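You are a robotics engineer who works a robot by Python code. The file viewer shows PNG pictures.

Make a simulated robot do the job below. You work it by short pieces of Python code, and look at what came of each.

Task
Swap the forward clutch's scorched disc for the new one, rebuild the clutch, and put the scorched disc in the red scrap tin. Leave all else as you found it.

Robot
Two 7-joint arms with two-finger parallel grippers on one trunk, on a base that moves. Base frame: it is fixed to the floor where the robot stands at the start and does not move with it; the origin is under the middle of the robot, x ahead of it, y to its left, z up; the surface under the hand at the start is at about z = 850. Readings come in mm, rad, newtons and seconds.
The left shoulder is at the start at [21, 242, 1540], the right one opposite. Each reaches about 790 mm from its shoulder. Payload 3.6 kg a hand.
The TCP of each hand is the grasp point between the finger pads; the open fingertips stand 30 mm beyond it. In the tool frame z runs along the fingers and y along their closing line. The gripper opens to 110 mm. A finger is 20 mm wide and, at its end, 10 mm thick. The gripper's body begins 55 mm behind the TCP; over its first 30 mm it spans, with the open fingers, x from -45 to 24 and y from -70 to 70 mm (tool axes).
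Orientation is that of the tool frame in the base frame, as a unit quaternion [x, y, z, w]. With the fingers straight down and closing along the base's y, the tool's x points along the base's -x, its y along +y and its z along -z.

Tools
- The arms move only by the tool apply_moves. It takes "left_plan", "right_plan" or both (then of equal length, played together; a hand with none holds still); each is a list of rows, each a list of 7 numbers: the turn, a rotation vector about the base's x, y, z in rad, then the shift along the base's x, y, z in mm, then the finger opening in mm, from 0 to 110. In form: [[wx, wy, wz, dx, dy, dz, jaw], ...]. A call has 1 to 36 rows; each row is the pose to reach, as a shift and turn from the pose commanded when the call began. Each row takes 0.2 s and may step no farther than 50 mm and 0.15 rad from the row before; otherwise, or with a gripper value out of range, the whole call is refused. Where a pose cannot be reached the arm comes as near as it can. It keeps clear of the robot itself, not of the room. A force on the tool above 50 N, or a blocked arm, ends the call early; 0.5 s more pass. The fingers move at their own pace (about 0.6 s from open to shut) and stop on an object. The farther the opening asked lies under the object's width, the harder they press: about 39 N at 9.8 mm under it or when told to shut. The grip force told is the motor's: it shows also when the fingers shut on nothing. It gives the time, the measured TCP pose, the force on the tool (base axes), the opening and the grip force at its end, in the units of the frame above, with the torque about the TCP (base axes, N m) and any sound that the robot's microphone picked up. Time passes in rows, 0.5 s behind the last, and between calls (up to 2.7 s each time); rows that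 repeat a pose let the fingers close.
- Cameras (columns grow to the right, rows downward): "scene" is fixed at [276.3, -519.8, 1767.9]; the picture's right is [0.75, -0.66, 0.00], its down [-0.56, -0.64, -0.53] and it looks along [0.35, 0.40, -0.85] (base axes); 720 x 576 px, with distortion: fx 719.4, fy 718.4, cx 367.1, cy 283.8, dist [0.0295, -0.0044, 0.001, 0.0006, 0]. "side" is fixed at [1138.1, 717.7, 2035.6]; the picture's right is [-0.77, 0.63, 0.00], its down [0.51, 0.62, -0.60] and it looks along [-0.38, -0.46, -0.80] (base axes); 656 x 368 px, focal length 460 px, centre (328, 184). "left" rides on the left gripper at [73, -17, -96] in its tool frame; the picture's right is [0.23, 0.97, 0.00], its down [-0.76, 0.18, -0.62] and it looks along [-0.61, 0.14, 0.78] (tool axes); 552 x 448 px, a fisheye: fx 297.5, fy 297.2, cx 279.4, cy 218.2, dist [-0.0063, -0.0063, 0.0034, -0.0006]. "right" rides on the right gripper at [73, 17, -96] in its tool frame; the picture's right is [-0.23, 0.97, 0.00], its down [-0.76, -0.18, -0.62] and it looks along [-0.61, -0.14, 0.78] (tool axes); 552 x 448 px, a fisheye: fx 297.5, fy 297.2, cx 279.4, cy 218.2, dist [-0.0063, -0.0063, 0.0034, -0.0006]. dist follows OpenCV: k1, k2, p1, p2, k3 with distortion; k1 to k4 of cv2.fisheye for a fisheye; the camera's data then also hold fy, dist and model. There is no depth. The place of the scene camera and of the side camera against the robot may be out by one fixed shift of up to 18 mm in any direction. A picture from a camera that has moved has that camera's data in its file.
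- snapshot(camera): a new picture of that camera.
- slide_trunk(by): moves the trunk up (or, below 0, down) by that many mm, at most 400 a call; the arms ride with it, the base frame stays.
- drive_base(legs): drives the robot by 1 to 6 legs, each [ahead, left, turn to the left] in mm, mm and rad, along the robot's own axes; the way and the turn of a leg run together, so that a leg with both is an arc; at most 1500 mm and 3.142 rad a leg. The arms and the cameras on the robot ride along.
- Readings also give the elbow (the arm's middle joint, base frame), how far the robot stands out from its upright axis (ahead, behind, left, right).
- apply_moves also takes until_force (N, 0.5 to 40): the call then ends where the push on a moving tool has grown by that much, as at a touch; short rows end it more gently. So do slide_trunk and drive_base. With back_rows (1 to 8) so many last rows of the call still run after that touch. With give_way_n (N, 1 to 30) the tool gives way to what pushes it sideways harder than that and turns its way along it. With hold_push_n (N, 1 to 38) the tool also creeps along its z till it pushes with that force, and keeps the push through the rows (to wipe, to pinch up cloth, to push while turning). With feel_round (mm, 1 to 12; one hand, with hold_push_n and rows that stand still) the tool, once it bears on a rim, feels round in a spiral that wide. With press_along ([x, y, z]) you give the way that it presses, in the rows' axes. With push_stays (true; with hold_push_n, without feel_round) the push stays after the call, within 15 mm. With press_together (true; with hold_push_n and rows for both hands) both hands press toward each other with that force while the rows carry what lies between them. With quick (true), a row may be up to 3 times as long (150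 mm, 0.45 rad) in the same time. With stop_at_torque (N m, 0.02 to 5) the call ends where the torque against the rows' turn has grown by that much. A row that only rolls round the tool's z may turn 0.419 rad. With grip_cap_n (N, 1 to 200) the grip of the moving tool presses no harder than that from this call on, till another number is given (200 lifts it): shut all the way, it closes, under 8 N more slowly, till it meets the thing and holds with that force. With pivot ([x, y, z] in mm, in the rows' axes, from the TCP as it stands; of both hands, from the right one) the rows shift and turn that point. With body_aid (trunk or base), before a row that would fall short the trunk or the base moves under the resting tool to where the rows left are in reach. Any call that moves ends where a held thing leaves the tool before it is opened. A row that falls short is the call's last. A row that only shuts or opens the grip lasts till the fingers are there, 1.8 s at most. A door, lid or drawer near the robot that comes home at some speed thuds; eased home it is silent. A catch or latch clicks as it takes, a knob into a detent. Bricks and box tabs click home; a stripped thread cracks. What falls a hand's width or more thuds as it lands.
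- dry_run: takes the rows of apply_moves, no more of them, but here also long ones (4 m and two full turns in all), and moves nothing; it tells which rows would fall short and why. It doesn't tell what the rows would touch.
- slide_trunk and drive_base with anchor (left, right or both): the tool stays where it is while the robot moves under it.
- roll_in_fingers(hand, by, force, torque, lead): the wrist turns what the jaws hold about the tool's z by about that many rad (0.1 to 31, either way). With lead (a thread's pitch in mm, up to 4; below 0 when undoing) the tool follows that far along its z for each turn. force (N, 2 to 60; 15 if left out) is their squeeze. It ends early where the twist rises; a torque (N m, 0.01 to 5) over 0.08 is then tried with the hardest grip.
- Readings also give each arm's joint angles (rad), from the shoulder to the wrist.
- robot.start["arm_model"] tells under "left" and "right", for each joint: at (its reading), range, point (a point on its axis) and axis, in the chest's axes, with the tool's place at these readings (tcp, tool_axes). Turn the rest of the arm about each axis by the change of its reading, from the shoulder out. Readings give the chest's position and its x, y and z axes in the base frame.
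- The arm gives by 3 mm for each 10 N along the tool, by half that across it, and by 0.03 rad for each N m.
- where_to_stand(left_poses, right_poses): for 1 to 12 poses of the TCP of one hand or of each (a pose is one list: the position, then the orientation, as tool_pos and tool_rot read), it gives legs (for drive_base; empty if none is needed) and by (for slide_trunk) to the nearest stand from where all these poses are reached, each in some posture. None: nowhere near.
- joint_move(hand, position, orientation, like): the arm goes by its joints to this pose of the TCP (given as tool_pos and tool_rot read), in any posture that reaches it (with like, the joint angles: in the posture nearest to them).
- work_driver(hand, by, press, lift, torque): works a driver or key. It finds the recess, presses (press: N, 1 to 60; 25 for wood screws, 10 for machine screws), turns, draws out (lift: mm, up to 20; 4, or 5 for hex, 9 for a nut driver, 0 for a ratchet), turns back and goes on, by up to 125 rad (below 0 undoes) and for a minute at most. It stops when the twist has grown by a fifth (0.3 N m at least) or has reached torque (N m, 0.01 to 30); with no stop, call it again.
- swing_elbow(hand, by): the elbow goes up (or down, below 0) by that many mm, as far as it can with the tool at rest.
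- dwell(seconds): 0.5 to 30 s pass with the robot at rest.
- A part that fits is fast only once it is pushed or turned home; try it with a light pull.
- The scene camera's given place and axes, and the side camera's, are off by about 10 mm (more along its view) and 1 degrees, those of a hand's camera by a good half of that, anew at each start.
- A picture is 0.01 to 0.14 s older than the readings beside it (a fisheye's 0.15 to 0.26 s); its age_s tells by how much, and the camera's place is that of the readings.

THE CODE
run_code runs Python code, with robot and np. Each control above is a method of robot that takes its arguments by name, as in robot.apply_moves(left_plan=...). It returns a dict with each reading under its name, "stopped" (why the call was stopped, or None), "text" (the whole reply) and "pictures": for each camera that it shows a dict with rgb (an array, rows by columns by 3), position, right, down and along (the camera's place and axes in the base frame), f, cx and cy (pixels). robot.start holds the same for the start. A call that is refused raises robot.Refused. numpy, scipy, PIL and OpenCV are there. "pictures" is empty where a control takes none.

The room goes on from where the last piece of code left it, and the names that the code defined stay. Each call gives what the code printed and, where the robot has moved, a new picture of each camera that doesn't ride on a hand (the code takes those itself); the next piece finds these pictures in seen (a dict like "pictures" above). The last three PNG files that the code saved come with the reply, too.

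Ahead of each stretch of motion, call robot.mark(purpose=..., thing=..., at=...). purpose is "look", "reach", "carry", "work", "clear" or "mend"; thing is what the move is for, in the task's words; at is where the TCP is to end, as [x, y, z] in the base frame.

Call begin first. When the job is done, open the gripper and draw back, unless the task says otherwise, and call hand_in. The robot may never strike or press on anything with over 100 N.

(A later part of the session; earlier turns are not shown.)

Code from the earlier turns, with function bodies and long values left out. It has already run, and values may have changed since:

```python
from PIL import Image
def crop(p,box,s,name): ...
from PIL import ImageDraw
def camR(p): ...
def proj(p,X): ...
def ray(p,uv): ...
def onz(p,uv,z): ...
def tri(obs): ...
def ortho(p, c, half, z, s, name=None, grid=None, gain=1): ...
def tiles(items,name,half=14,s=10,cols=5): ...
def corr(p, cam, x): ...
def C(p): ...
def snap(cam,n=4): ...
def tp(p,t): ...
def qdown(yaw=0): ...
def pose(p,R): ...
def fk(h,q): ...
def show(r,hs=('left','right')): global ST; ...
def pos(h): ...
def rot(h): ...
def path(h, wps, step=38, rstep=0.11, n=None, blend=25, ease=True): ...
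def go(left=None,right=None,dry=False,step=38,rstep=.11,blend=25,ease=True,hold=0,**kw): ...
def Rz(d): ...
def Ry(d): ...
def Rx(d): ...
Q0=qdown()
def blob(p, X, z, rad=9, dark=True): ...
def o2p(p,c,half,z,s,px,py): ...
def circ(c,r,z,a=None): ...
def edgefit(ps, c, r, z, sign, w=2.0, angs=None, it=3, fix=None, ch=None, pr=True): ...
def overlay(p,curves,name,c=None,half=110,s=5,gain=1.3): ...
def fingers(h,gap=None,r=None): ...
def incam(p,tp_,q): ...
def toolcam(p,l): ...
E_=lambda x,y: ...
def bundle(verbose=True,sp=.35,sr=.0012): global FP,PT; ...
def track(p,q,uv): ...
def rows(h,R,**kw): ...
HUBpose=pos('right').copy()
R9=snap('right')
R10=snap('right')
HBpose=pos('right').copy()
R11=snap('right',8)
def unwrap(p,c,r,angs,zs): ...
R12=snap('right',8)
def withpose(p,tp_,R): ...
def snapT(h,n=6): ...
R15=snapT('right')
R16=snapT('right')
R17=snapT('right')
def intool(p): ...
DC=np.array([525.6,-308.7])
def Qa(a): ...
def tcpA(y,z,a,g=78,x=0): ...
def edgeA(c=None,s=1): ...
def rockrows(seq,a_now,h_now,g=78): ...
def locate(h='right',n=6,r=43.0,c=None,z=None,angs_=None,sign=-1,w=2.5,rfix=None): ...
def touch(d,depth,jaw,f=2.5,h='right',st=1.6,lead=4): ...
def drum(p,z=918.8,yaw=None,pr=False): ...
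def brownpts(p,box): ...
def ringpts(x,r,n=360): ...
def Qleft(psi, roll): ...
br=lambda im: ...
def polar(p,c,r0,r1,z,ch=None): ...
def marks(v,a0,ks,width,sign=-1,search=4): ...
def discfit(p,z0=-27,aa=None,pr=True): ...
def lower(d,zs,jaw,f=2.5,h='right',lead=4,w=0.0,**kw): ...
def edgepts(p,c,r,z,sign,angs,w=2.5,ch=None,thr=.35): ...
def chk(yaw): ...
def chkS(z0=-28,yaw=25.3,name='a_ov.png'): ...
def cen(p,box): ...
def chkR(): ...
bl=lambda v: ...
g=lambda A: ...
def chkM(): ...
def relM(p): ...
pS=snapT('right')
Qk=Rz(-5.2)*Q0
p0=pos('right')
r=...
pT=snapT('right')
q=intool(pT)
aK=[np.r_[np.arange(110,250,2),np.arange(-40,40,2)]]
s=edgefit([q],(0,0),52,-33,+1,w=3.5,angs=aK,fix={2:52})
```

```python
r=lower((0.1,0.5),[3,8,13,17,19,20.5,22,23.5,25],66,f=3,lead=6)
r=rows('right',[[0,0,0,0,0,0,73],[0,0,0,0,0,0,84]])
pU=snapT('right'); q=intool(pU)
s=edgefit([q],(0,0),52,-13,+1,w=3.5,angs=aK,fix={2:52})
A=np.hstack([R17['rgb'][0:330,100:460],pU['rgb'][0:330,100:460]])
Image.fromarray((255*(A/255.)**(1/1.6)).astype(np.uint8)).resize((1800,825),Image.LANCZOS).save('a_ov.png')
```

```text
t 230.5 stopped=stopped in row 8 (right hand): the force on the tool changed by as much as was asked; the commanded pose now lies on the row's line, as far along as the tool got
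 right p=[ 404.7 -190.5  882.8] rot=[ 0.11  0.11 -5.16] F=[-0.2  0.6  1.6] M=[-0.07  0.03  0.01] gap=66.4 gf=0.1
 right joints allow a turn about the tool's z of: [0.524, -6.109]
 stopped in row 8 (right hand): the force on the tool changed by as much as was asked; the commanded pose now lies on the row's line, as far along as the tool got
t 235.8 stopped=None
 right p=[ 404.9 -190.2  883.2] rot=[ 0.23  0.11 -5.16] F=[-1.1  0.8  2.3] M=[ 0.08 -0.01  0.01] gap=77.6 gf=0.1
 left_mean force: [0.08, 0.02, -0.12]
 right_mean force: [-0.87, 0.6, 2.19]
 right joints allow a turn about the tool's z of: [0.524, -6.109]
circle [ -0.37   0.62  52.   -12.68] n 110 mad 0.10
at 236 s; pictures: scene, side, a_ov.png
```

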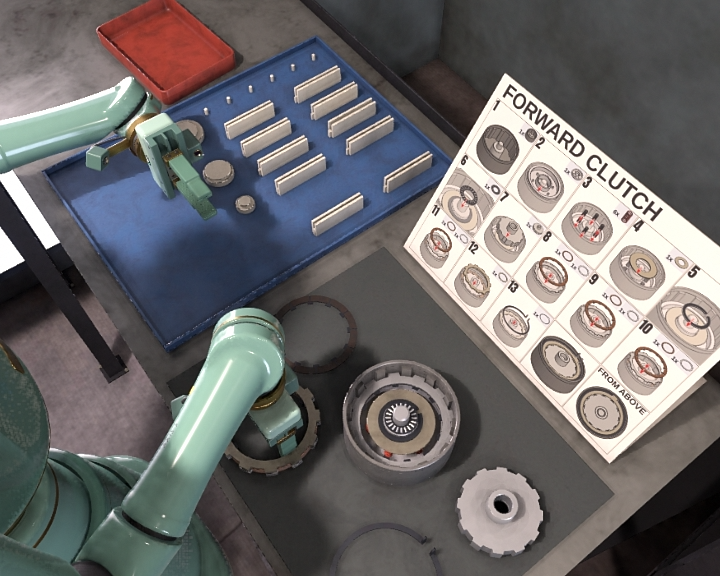

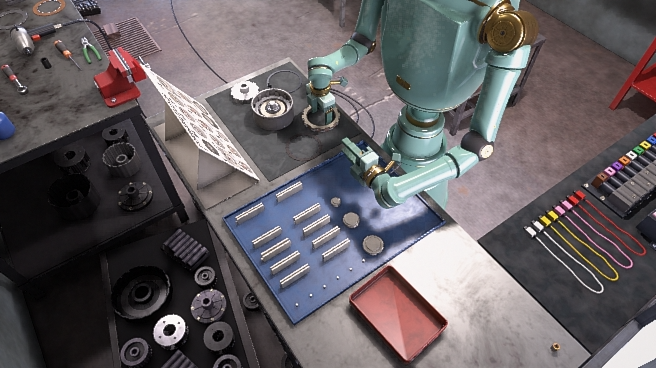

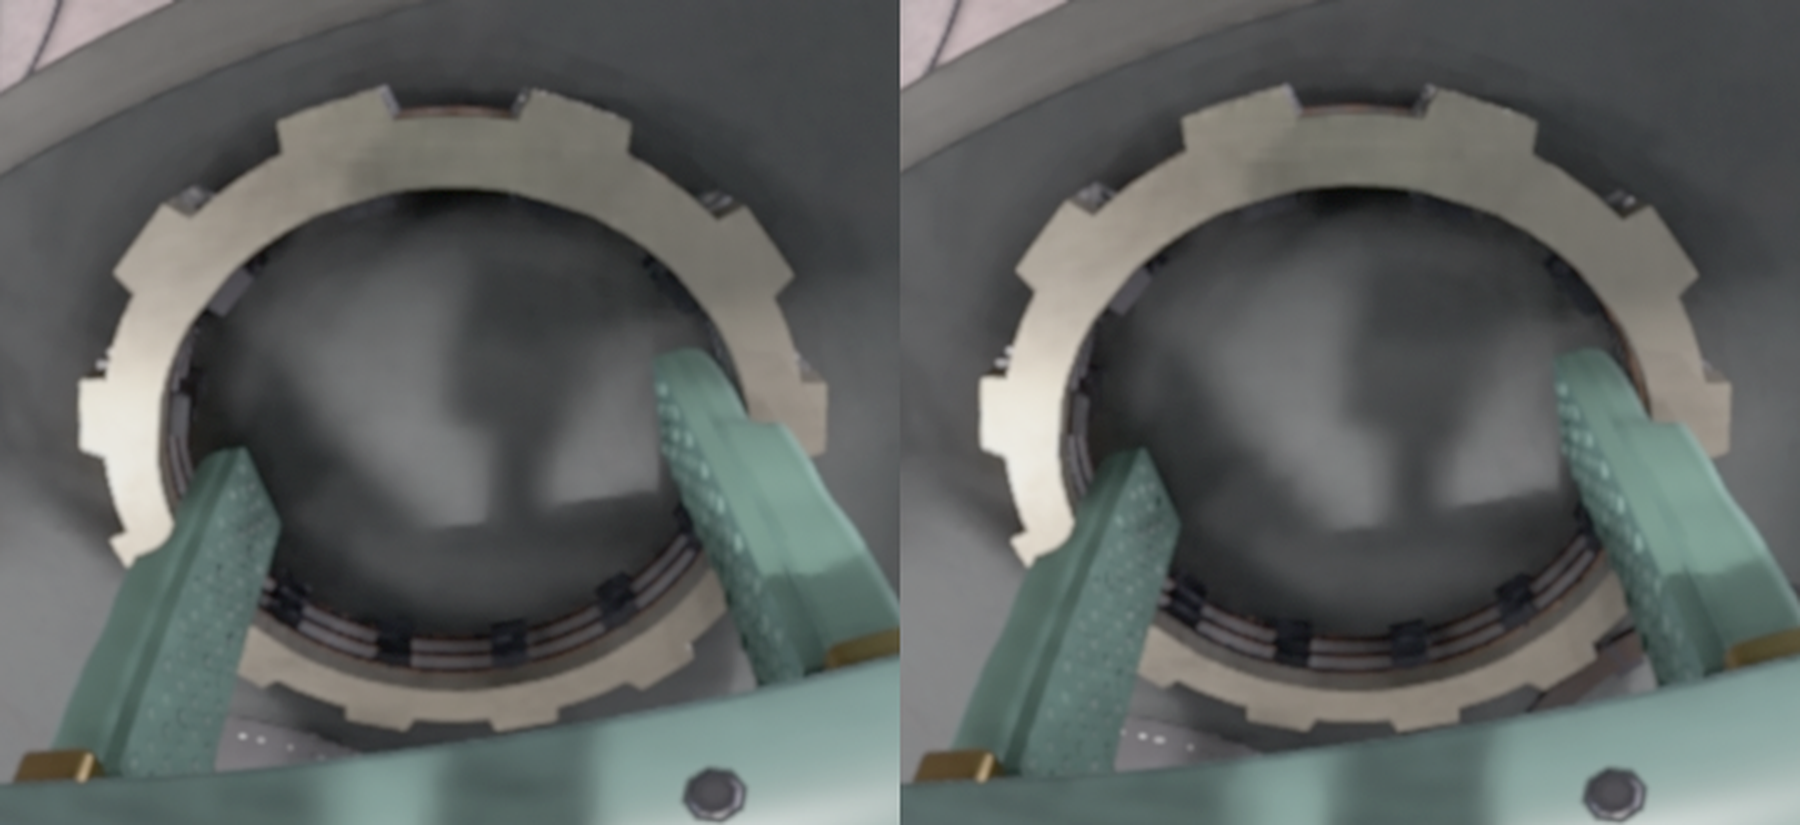

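```python
robot.mark(purpose='carry',thing='stack of plates',at=[526,-309,921.5])
r=rows('right',[[0,0,0,0,0,z,84] for z in (1.5,3.5,6.5,11,16,20,20,20)])
pU2=snapT('right'); q=intool(pU2)
s=edgefit([q],(0,0),52,-13,+1,w=3.5,angs=aK,fix={2:52})
A=np.hstack([pU['rgb'][0:330,100:460],pU2['rgb'][0:330,100:460]])
Image.fromarray((255*(A/255.)**(1/1.6)).astype(np.uint8)).resize((1800,825),Image.LANCZOS).save('a_ov.png')
v=polar(q,s[:2],63.5,65.5,s[3]); print('lugs',marks(v,0,[11,0,1,4,5,6,7,8],13.8,sign=+1))
```

```text
t 238.1 stopped=None
 right p=[ 404.4 -189.7  902.2] rot=[ 0.    0.11 -5.16] F=[ 0.4  0.4 -5.3] M=[ 0.01  0.01 -0.03] gap=77.6 gf=0.1
 left_mean force: [0.06, 0.05, -0.39]
 right_mean force: [-0.32, 0.0, -4.5]
 right joints allow a turn about the tool's z of: [0.698, -6.109]
circle [ -0.41   0.66  52.   -12.61] n 110 mad 0.10
lugs [np.float64(0.5), np.float64(0.45), np.float64(0.85), np.float64(0.45), np.float64(0.7), np.float64(-0.0), np.float64(0.45), np.float64(0.6)]
at 239 s; pictures: scene, side, a_ov.png
```

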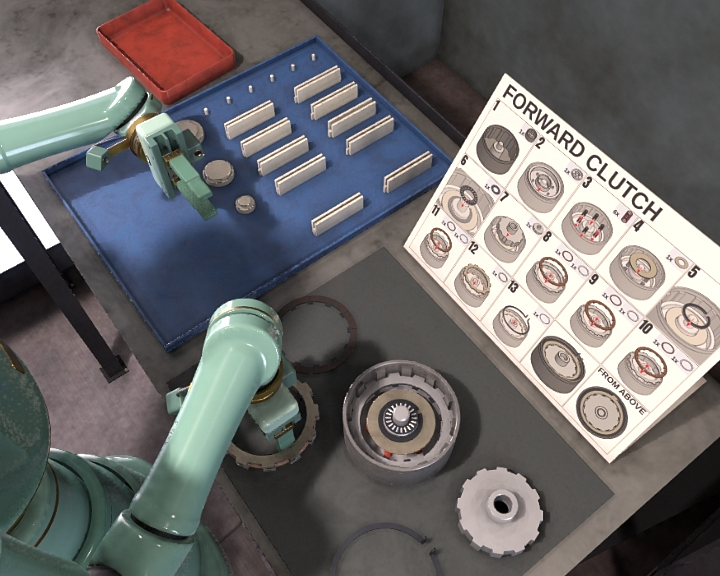

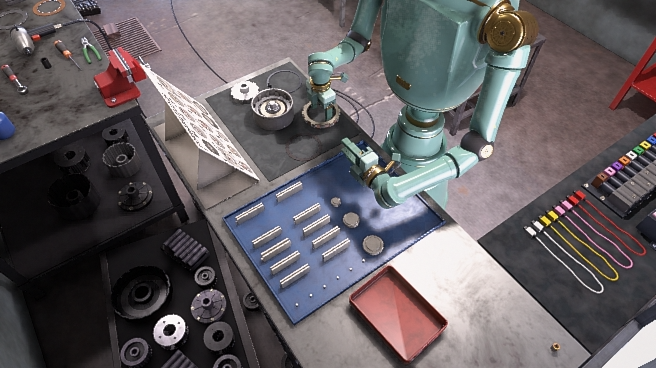

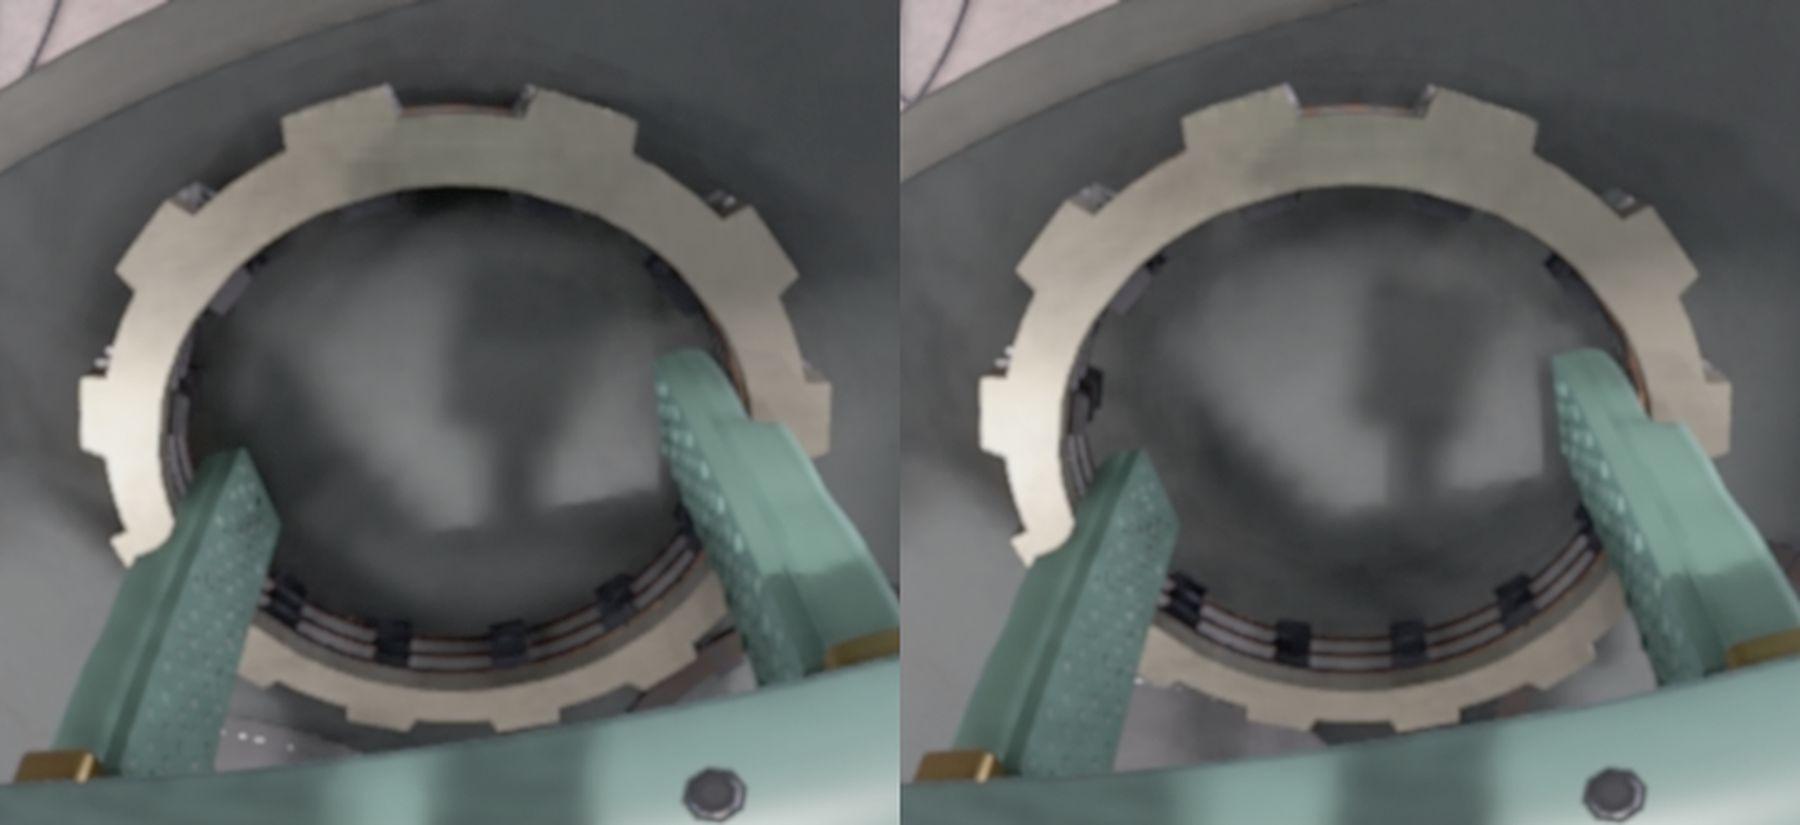

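```python
p0=pos('right'); Qk=Rz(-5.3)*Q0
r=go(right=[((p0[0]+2,p0[1]-2,940),None,None),((420,-205,962),Qk,None),((526.2,-309.2,964),None,None),((526.2,-309.2,952.5),None,None)],step=20,blend=12,hold=2)
def relK(p,c=(-.24,.1)):
    q=intool(p)
    s=edgefit([q],(0,0),52,-13,+1,w=2.5,angs=aK,fix={2:52},pr=False)
    t=edgefit([p],DC,43,892.5,-1,w=2.5,angs=[np.r_[np.arange(115,250,2),np.arange(-35,35,2)]-5],fix={2:43},ch=br,pr=False)
    m=edgefit([p],DC,28.6,894,-1,w=2.5,angs=[np.arange(70,290,3)-5],fix={2:28.6},ch=lambda v:-v.mean(2),pr=False)
    a=edgefit([p],DC,73,918.3,-1,w=3,angs=[np.arange(125,235,2)-5],fix={2:73},pr=False)
    h=p['tp']+p['tR'].apply(Q0.inv().apply([c[0],c[1],-29.15]))
    print('endplate in tool',s[[0,1,3]],'ret-h',(t[[0,1,3]]-h),'ring-h',(m[[0,1,3]]-h),'rimout-h',(a[[0,1,3]]-h))
pV=snapT('right')
for p in (R15,R16,pV): relK(p)
Image.fromarray(pV['rgb'][0:330,100:460]).resize((1080,990),Image.LANCZOS).save('a_ov.png')
```

```text
t 243.7 stopped=None
 right p=[ 526.8 -309.2  951.1] rot=[ 0.   -0.11 -5.73] F=[ 0.  -1.2 -4.5] M=[-0.02  0.01 -0.01] gap=77.6 gf=0.0
 left_mean force: [0.26, -0.3, -0.01]
 right_mean force: [0.13, -0.32, -4.9]
 right joints allow a turn about the tool's z of: [1.222, -5.585]
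endplate in tool [ -0.24   0.06 -13.39] ret-h [ 0.07  0.21 -0.37] ring-h [ 0.21 -0.26  0.71] rimout-h [ 1.62  0.06 26.91]
endplate in tool [ -0.24   0.12 -13.01] ret-h [  0.01  -0.28 -38.36] ring-h [  0.42  -0.48 -38.52] rimout-h [  1.42  -0.32 -11.28]
endplate in tool [ -0.33   0.59 -12.62] ret-h [ -0.85   0.45 -30.62] ring-h [ -1.06   0.6  -30.39] rimout-h [ 0.49  0.81 -2.95]
at 244 s; pictures: scene, side, a_ov.png
```

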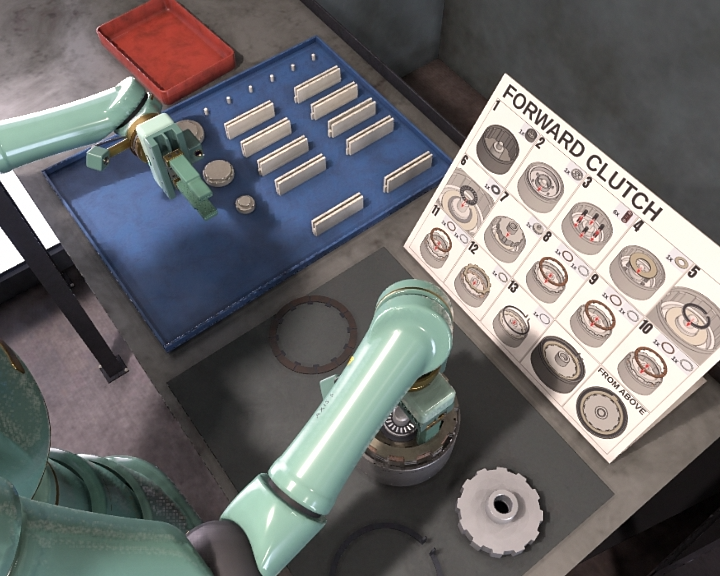

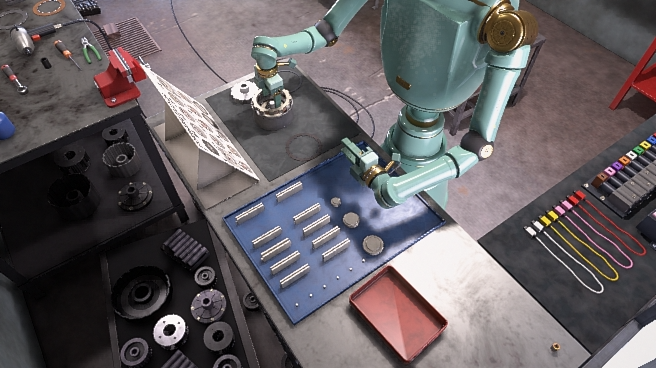

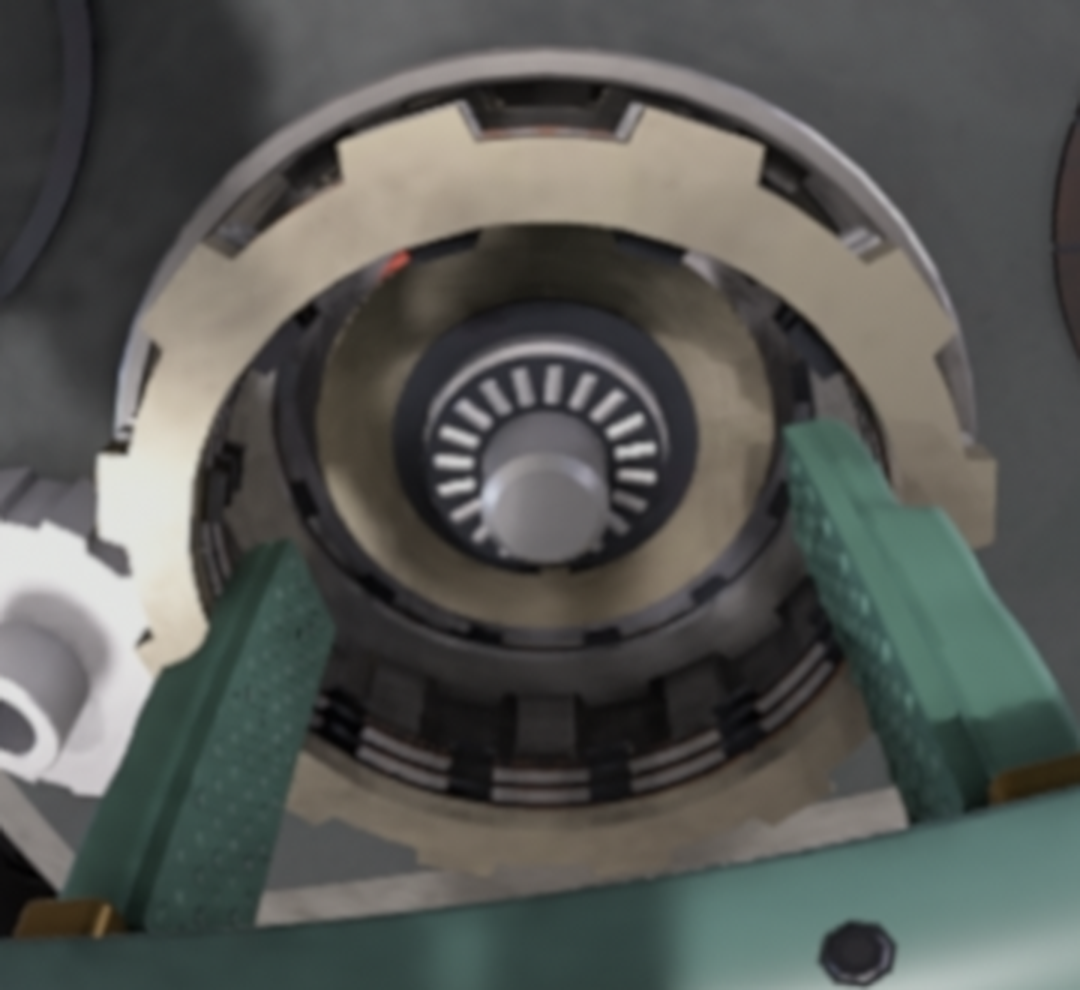

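```python
r=lower((-0.9,0.4),[1,2,3,4,4.5,4.5,4.5],84,f=3,lead=2,w=0.45)
pV=snapT('right'); relK(pV)
```

```text
t 247.8 stopped=None
 right p=[ 526.7 -308.5  947.1] rot=[-0.11  0.   -5.27] F=[-0.2 -0.1 -4.2] M=[0.   0.02 0.02] gap=77.6 gf=0.0
 left_mean force: [-0.71, 0.12, 0.44]
 right_mean force: [-0.13, 0.31, -5.35]
 right joints allow a turn about the tool's z of: [1.222, -5.585]
endplate in tool [ -0.29   0.58 -12.67] ret-h [ -0.27  -0.1  -26.43] ring-h [ -0.49   0.25 -25.97] rimout-h [0.72 0.57 1.46]
at 248 s; pictures: scene, side
```

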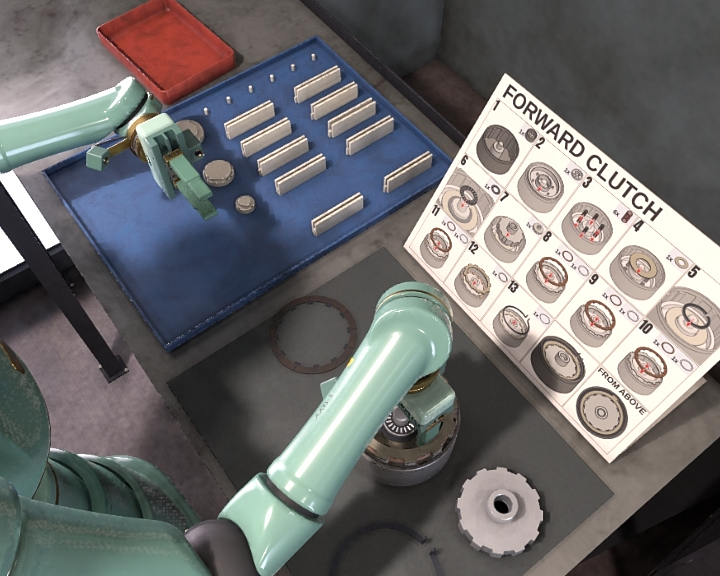

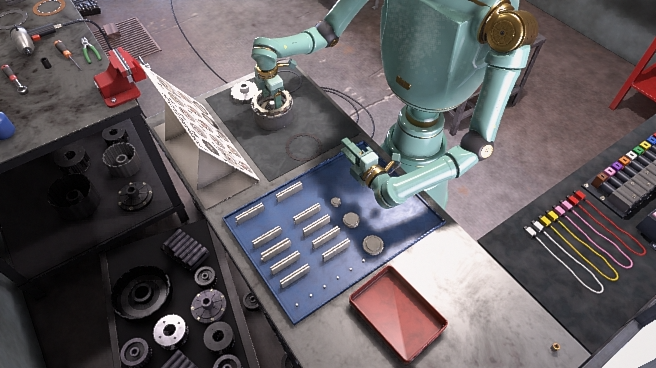

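```python
r=lower((-0.65,0.25),[.4,1,2.5,4,6,8,10,12,14,16,18,20,22,24,25.5,27,28.5,30],84,f=3,lead=1)
pV=snapT('right'); relK(pV)
Image.fromarray(pV['rgb'][0:330,100:460]).resize((1080,990),Image.LANCZOS).save('a_ov.png')
```

```text
t 254.7 stopped=stopped in row 18 (right hand): the force on the tool changed by as much as was asked; the commanded pose now lies on the row's line, as far along as the tool got
 right p=[ 525.3 -309.2  920.6] rot=[ 0.11  0.11 -5.04] F=[-0.5 -1.4 -0.9] M=[ 0.09  0.02 -0.01] gap=77.6 gf=0.0
 right joints allow a turn about the tool's z of: [1.047, -5.585]
 stopped in row 18 (right hand): the force on the tool changed by as much as was asked; the commanded pose now lies on the row's line, as far along as the tool got
endplate in tool [ -0.16   0.15 -12.75] ret-h [ 0.88 -0.19 -0.44] ring-h [ 0.78 -0.29  0.88] rimout-h [ 2.13 -0.01 27.37]
at 255 s; pictures: scene, side, a_ov.png
```

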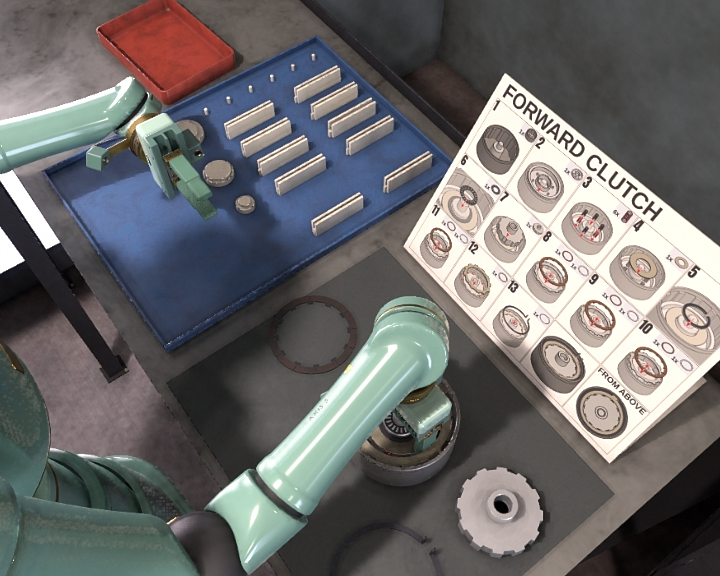

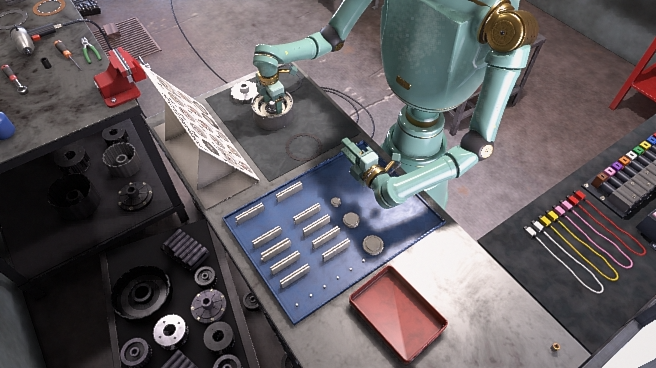

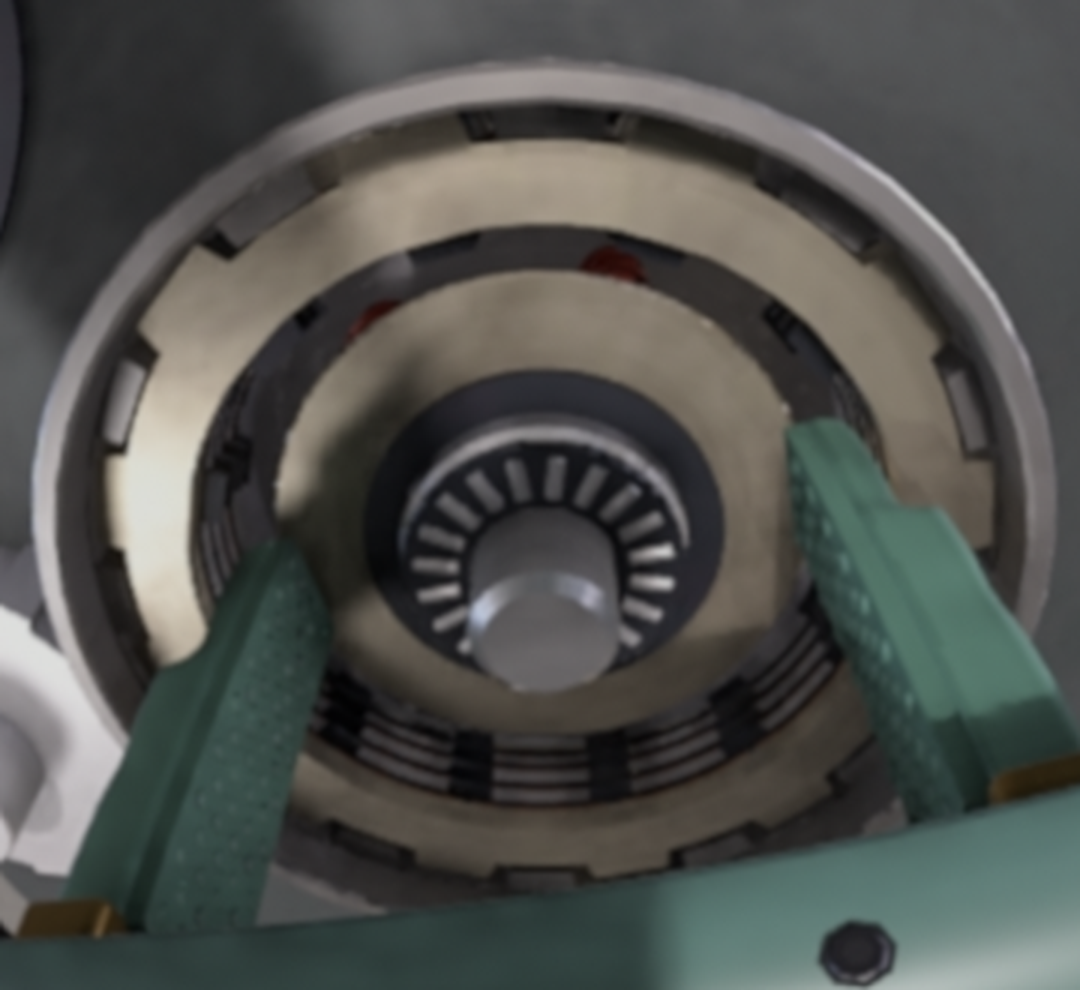

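```python
pV=snapT('right',12)
def postfit(p,z=920):
    t=edgefit([p],DC,10,z,-1,w=3,angs=[np.arange(-80,80,5)-5+13],fix={3:z,2:10.5},pr=True); return t
q=intool(pV)
for z in (-2.5,-4):
    edgefit([q],(0,0),9,z,-1,w=3,angs=[np.arange(0,360,5)],fix={3:z})
angs=np.arange(-50,40,.05); zs=np.arange(910,880,-.05)
cV=pos('right')[:2]+[.3,-.2]
im=unwrap(pV,cV,48.8,angs,zs)
im=(255*(np.clip(im*1.5,0,255)/255.)**(1/1.8)).astype(np.uint8)
I=Image.fromarray(im); d=ImageDraw.Draw(I)
for a_ in range(-45,40,5):
    x=(a_+50)*20; d.line([(x,0),(x,10 if (a_+5)%30 else 40)],fill='yellow'); d.text((x+2,12),str(a_),fill='yellow')
for z in range(885,911,5): d.text((0,(910-z)*20-5),'- %d'%z,fill='yellow')
I.save('a_ov.png')
cV=R15['tp'][:2]+[-.1,-.2]
im=unwrap(R15,cV,48.8,angs,zs+1.2)
im=(255*(np.clip(im*1.5,0,255)/255.)**(1/1.8)).astype(np.uint8); Image.fromarray(im).save('a_ov2.png')
```

```text
circle [-0.77  0.24 10.2  -2.5 ] n 72 mad 0.11
circle [ 0.35 -0.04 10.37 -4.  ] n 72 mad 0.10
at 258 s; pictures: a_ov.png, a_ov2.png
```

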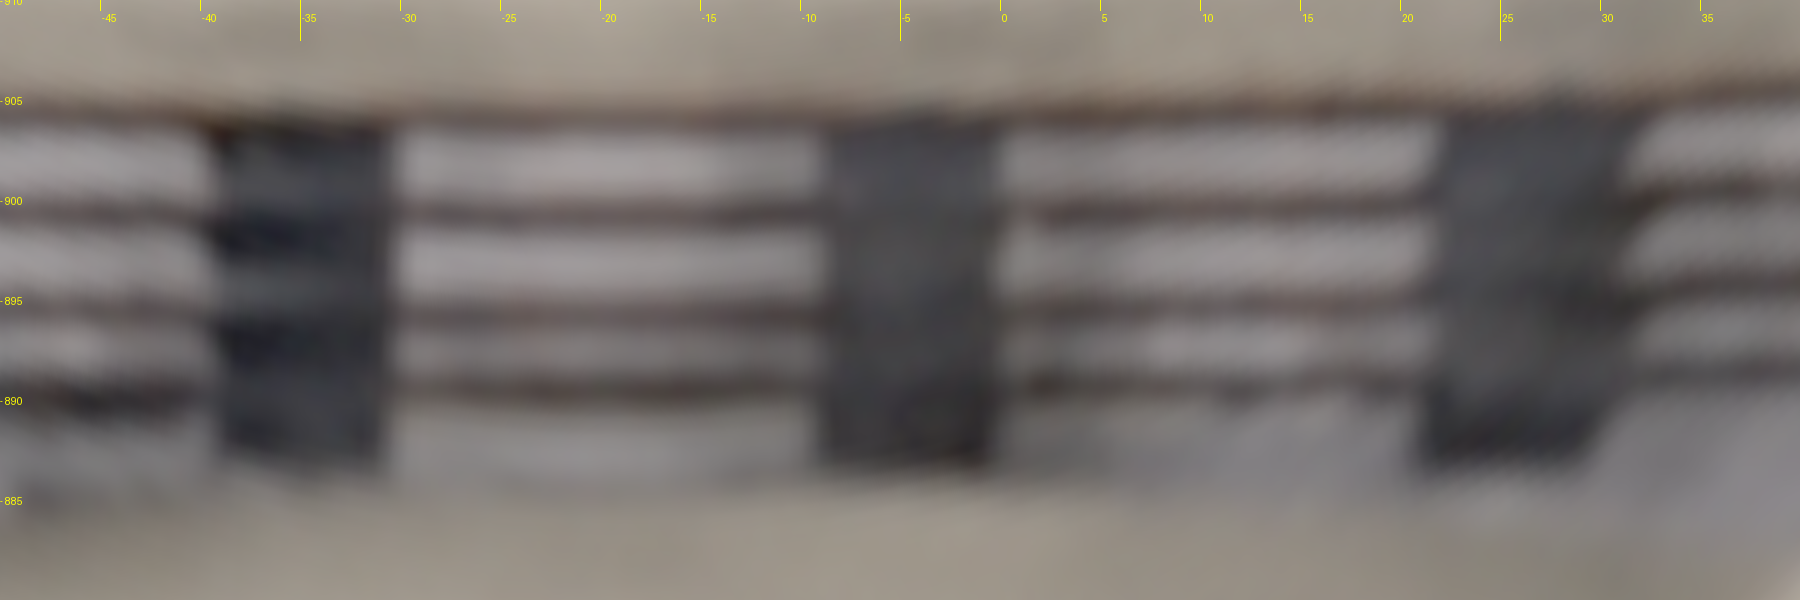

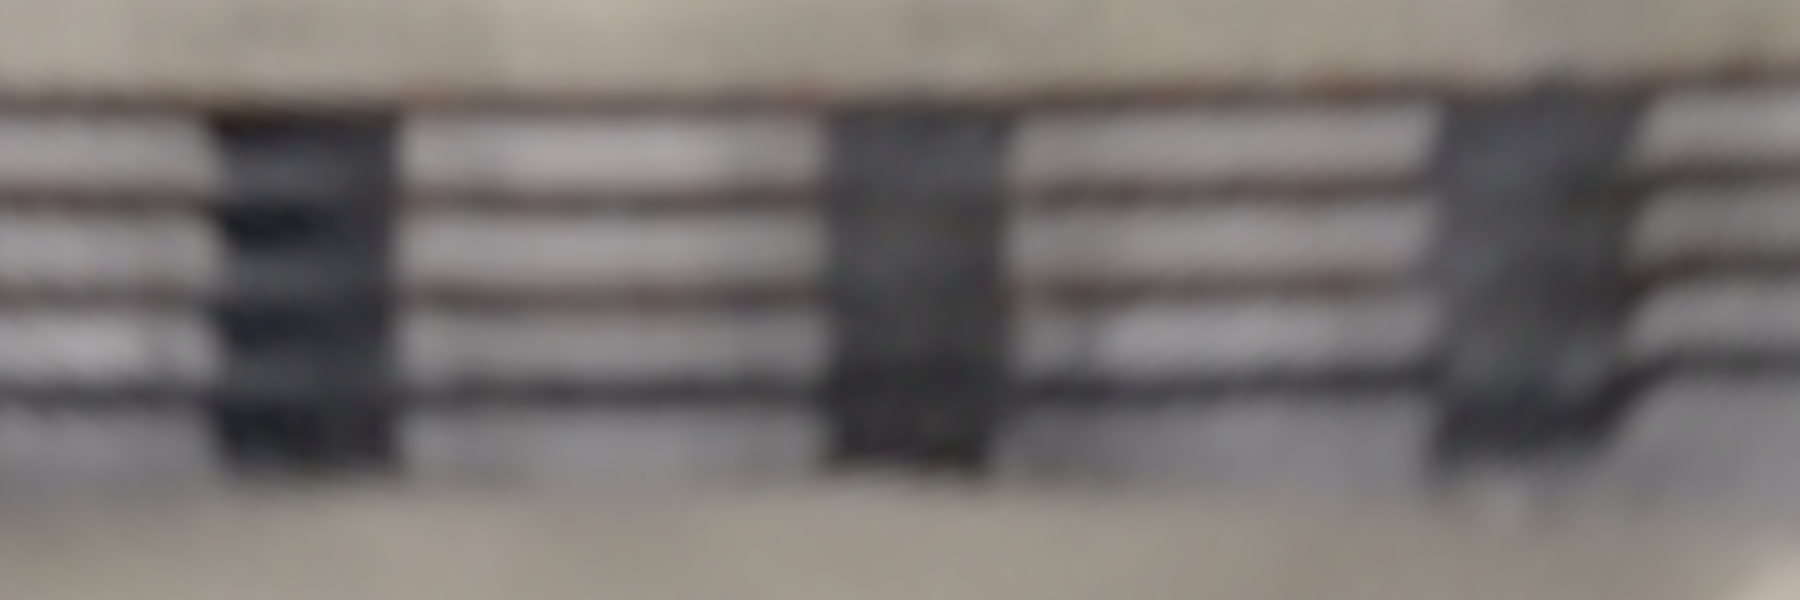

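```python
robot.mark(purpose='clear',thing='stack of plates',at=[526,-309,962])
r=rows('right',[[0,0,0,.45,0,0,84],[0,0,0,.45,0,0,70],[0,0,0,.45,0,3,70],[0,0,0,.45,0,20,68],[0,0,0,.45,0,40,64],[0,0,0,.45,0,40,64]])
pW=snapT('right')
def relP(p):
    m=edgefit([p],DC,28.6,894,-1,w=2.5,angs=[np.arange(70,290,3)-5],fix={2:28.6},ch=lambda v:-v.mean(2),pr=False)
    e=edgefit([p],DC,52,908,+1,w=2.5,angs=[np.r_[np.arange(110,250,2),np.arange(-40,40,2)]-5],fix={2:52},pr=False)
    a=edgefit([p],DC,73,918.3,-1,w=3,angs=[np.arange(125,235,2)-5],fix={2:73},pr=False)
    print(p['tp'],'ring',m[[0,1,3]],'endplate-ring',(e-m)[[0,1,3]],'rim-ring',(a-m)[[0,1,3]])
for p in (R10,R11,R12,pW):
    try: relP(p)
    except Exception as e: print(e)
Image.fromarray(pW['rgb'][0:330,100:460]).resize((1080,990),Image.LANCZOS).save('a_ov.png')
print(HBpose,HUBpose)
```

```text
t 259.9 stopped=None
 right p=[ 525.6 -308.9  961.6] rot=[ 0.    0.   -5.27] F=[-0.5 -0.7  0.5] M=[ 0.   -0.03  0.04] gap=64.4 gf=0.1
 right joints allow a turn about the tool's z of: [1.222, -5.585]
too many indices for array: array is 1-dimensional, but 2 were indexed
'tp'
'tp'
[ 525.6 -308.9  961.6] ring [ 526.21 -308.95  892.79] endplate-ring [-0.71  0.39 15.82] rim-ring [ 1.14  0.26 27.99]
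[ 543.9 -464.6  911.8] [ 526.5 -309.1  940. ]
at 260 s; pictures: scene, side, a_ov.png
```

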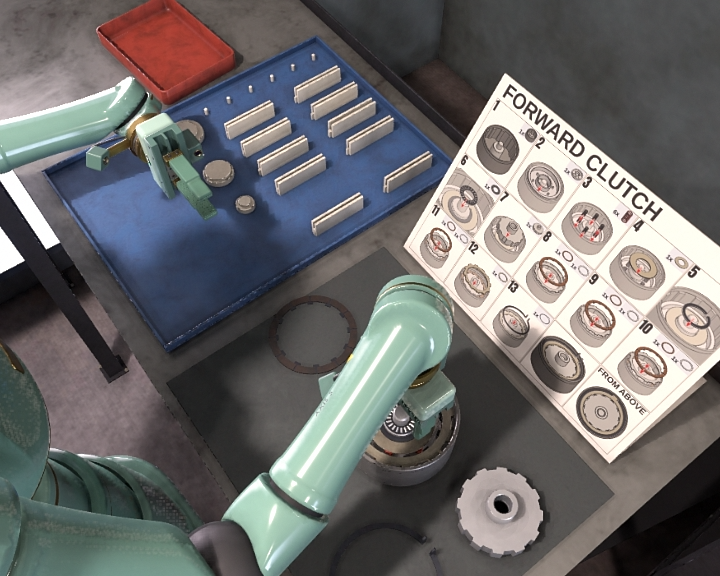

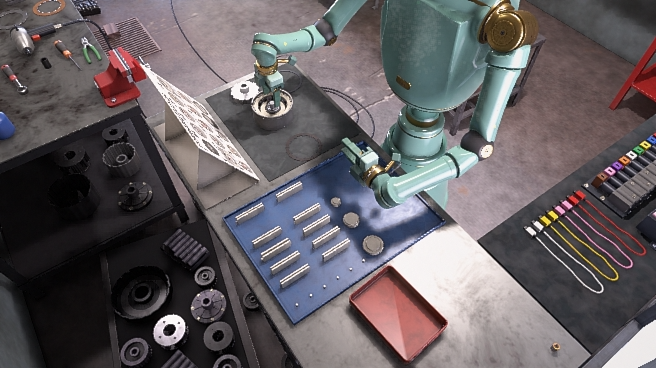

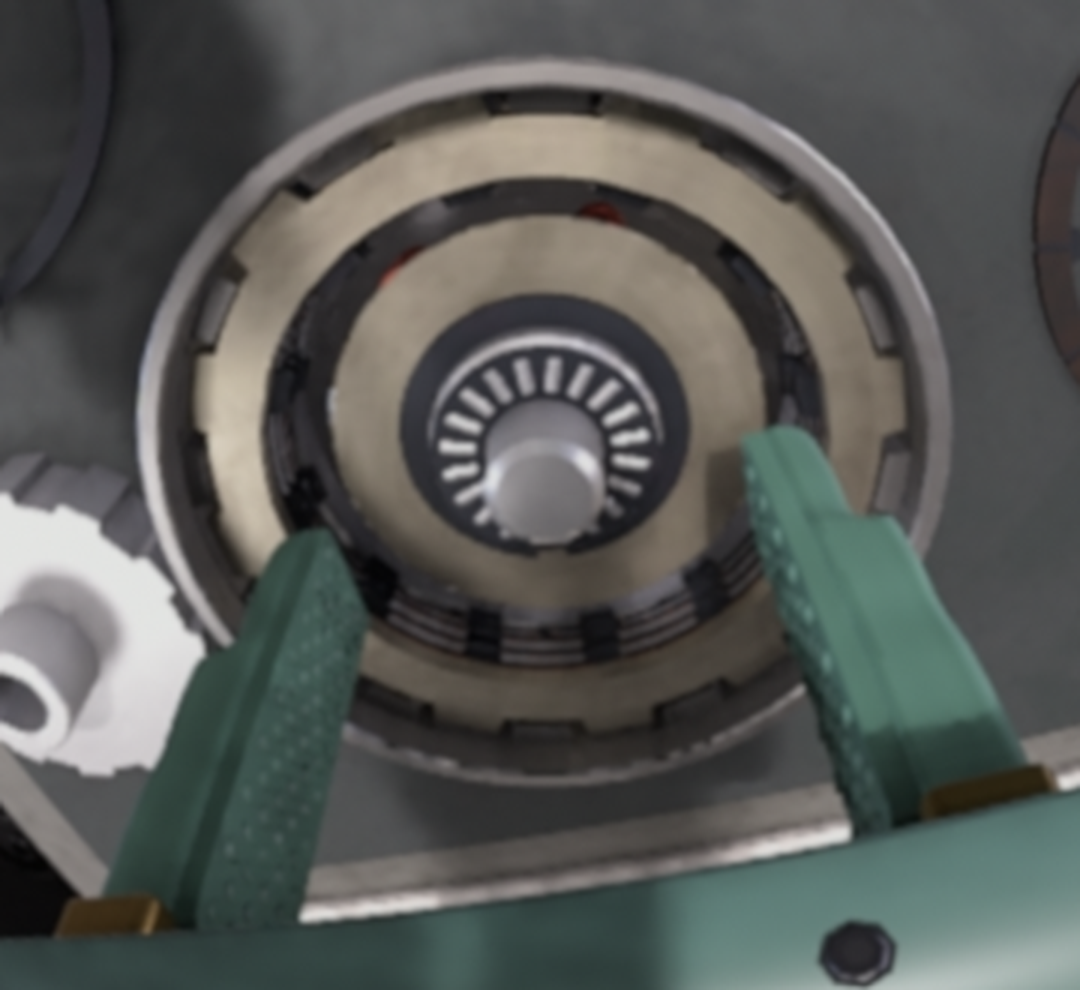

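```python
robot.mark(purpose='reach',thing='hub',at=[543.9,-464.6,911.8])
Qh=Rz(-5.3)*Q0
r=go(right=[((536,-400,963),Qh,58),((543.9,-464.6,945),Qh,56),((543.9,-464.6,916),Qh,56)],blend=20,hold=2)
pX=snapT('right'); q=intool(pX)
for n in ('R8','R9','R10','R11'):
    p=globals()[n]; print(n,p.get('tp'),p['position'])
A=np.hstack([R9['rgb'][0:330,100:460],pX['rgb'][0:330,100:460]])
Image.fromarray(A).resize((1800,825),Image.LANCZOS).save('a_ov.png')
```

```text
t 261.7 stopped=None
 right p=[ 542.4 -464.8  916. ] rot=[ 0.    0.   -5.04] F=[ 0.3 -0.9 -0.2] M=[-0.01  0.01  0.01] gap=56.9 gf=0.1
 left_mean force: [0.03, 0.27, -0.34]
 right_mean force: [0.37, -0.54, -0.07]
 right joints allow a turn about the tool's z of: [1.222, -5.236]
R8 None [ 453.8 -285.5 1061.3]
R9 None [ 454.6 -284.6 1073.9]
R10 None [ 472.8 -443.3 1007.1]
R11 None [ 451.7 -284.6 1051.9]
at 262 s; pictures: scene, side, a_ov.png
```

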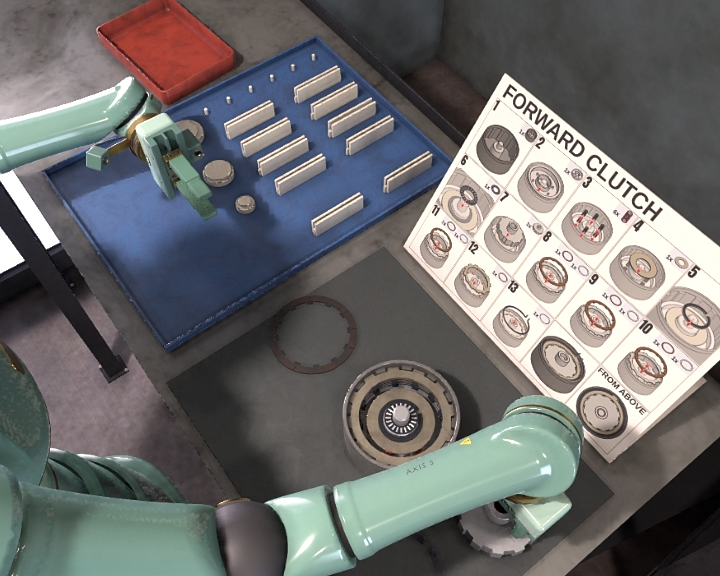

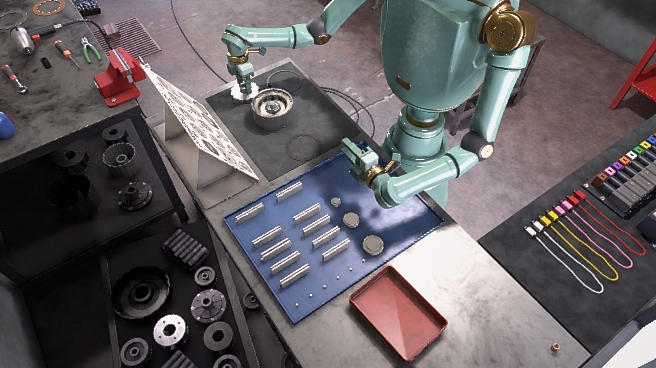

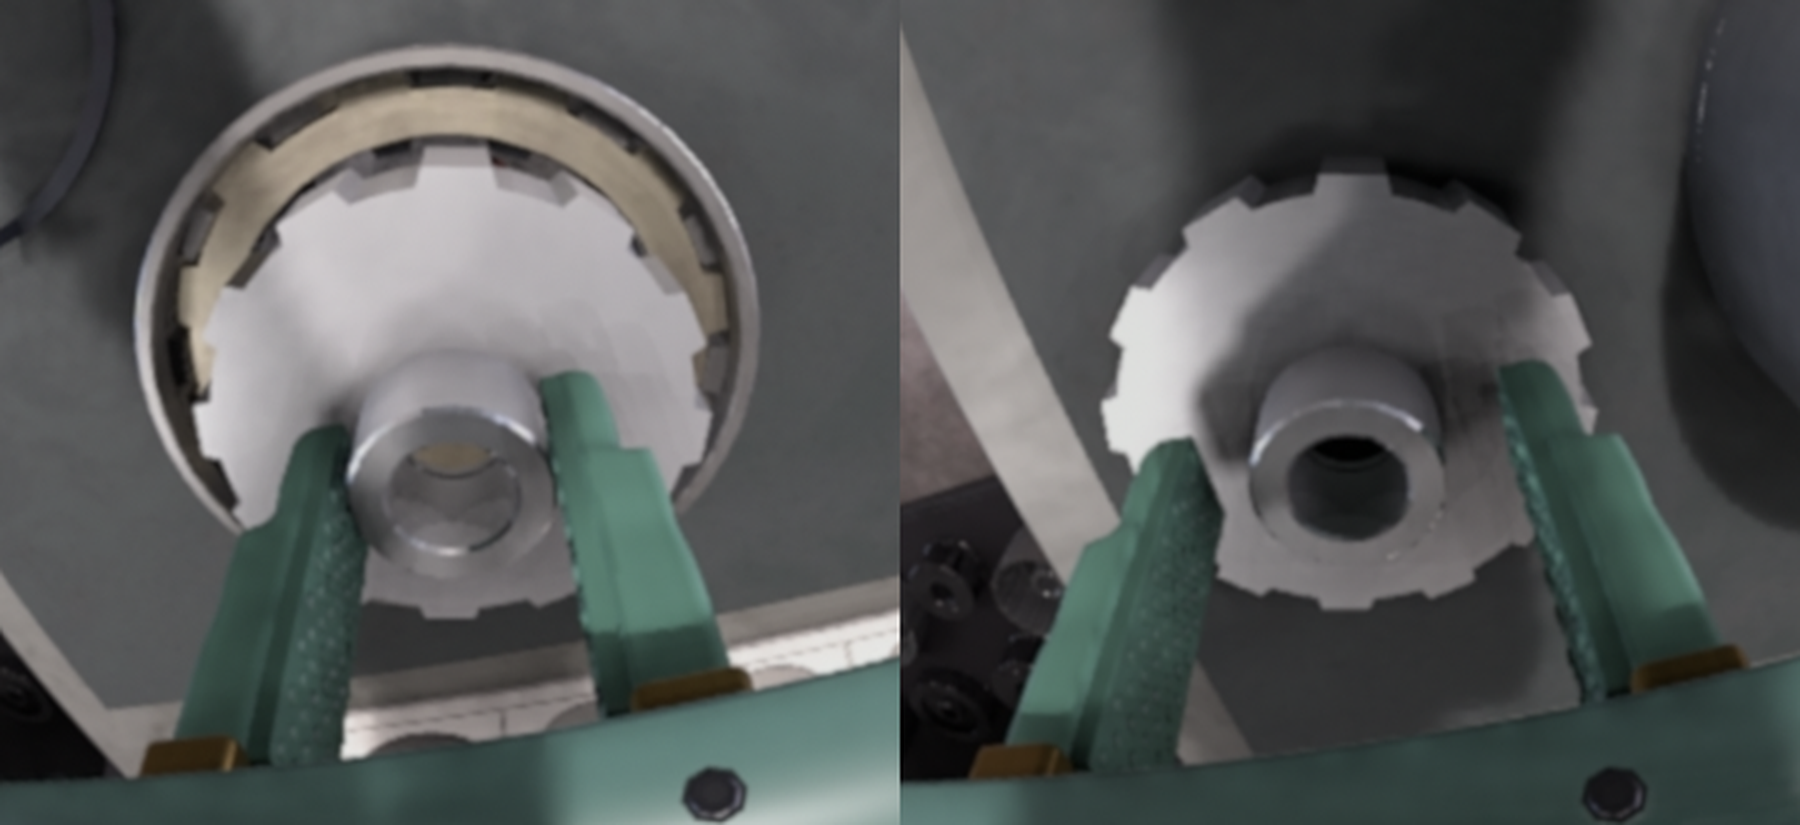

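```python
def tool(p):
    p=dict(p); p['cam']='right'; return intool(p)
def hubfit(p,z0=-34,c=(0,0),sign=-1,pr=True):
    q=tool(p)
    tips=np.concatenate([np.arange(-4,4.1,2)+15+30*k for k in (3,4,5,6,7,8,-1,0,-2)])
    s=edgefit([q],c,50,z0,sign,w=3.5,angs=[tips],fix={2:50.5},pr=pr)
    return q,s
for n,p,z0 in (('R9',R9,-34),('R10',R10,-34),('pX',pX,-38)):
    q,s=hubfit(p,z0)
    v=polar(q,s[:2],47.8,49.3,s[3]); print(n,marks(v,15,[3,4,5,6,7,8,11,0],14,sign=+1))
ortho(C(q),s[:2],60,s[3],8,'a_ov.png',grid=10,gain=1.3)
q,s=hubfit(R10); ortho(C(q),s[:2],60,s[3],8,'a_ov2.png',grid=10,gain=1.3)
```

```text
circle [ -2.15   0.38  50.5  -31.98] n 42 mad 0.21
R9 [np.float64(14.3), np.float64(14.55), np.float64(15.2), np.float64(15.7), np.float64(15.3), np.float64(15.55), np.float64(15.3), np.float64(14.15)]
circle [ -1.66   0.28  50.5  -34.84] n 40 mad 0.02
R10 [np.float64(14.95), np.float64(15.2), np.float64(15.35), np.float64(15.45), np.float64(15.35), np.float64(15.25), np.float64(15.05), np.float64(14.65)]
circle [  0.75  -1.    50.5  -38.4 ] n 45 mad 0.10
pX [np.float64(15.0), np.float64(15.05), np.float64(15.15), np.float64(14.9), np.float64(14.85), np.float64(14.8), np.float64(14.85), np.float64(14.9)]
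circle [ -1.66   0.28  50.5  -34.84] n 40 mad 0.02
at 262 s; pictures: a_ov.png, a_ov2.png
```

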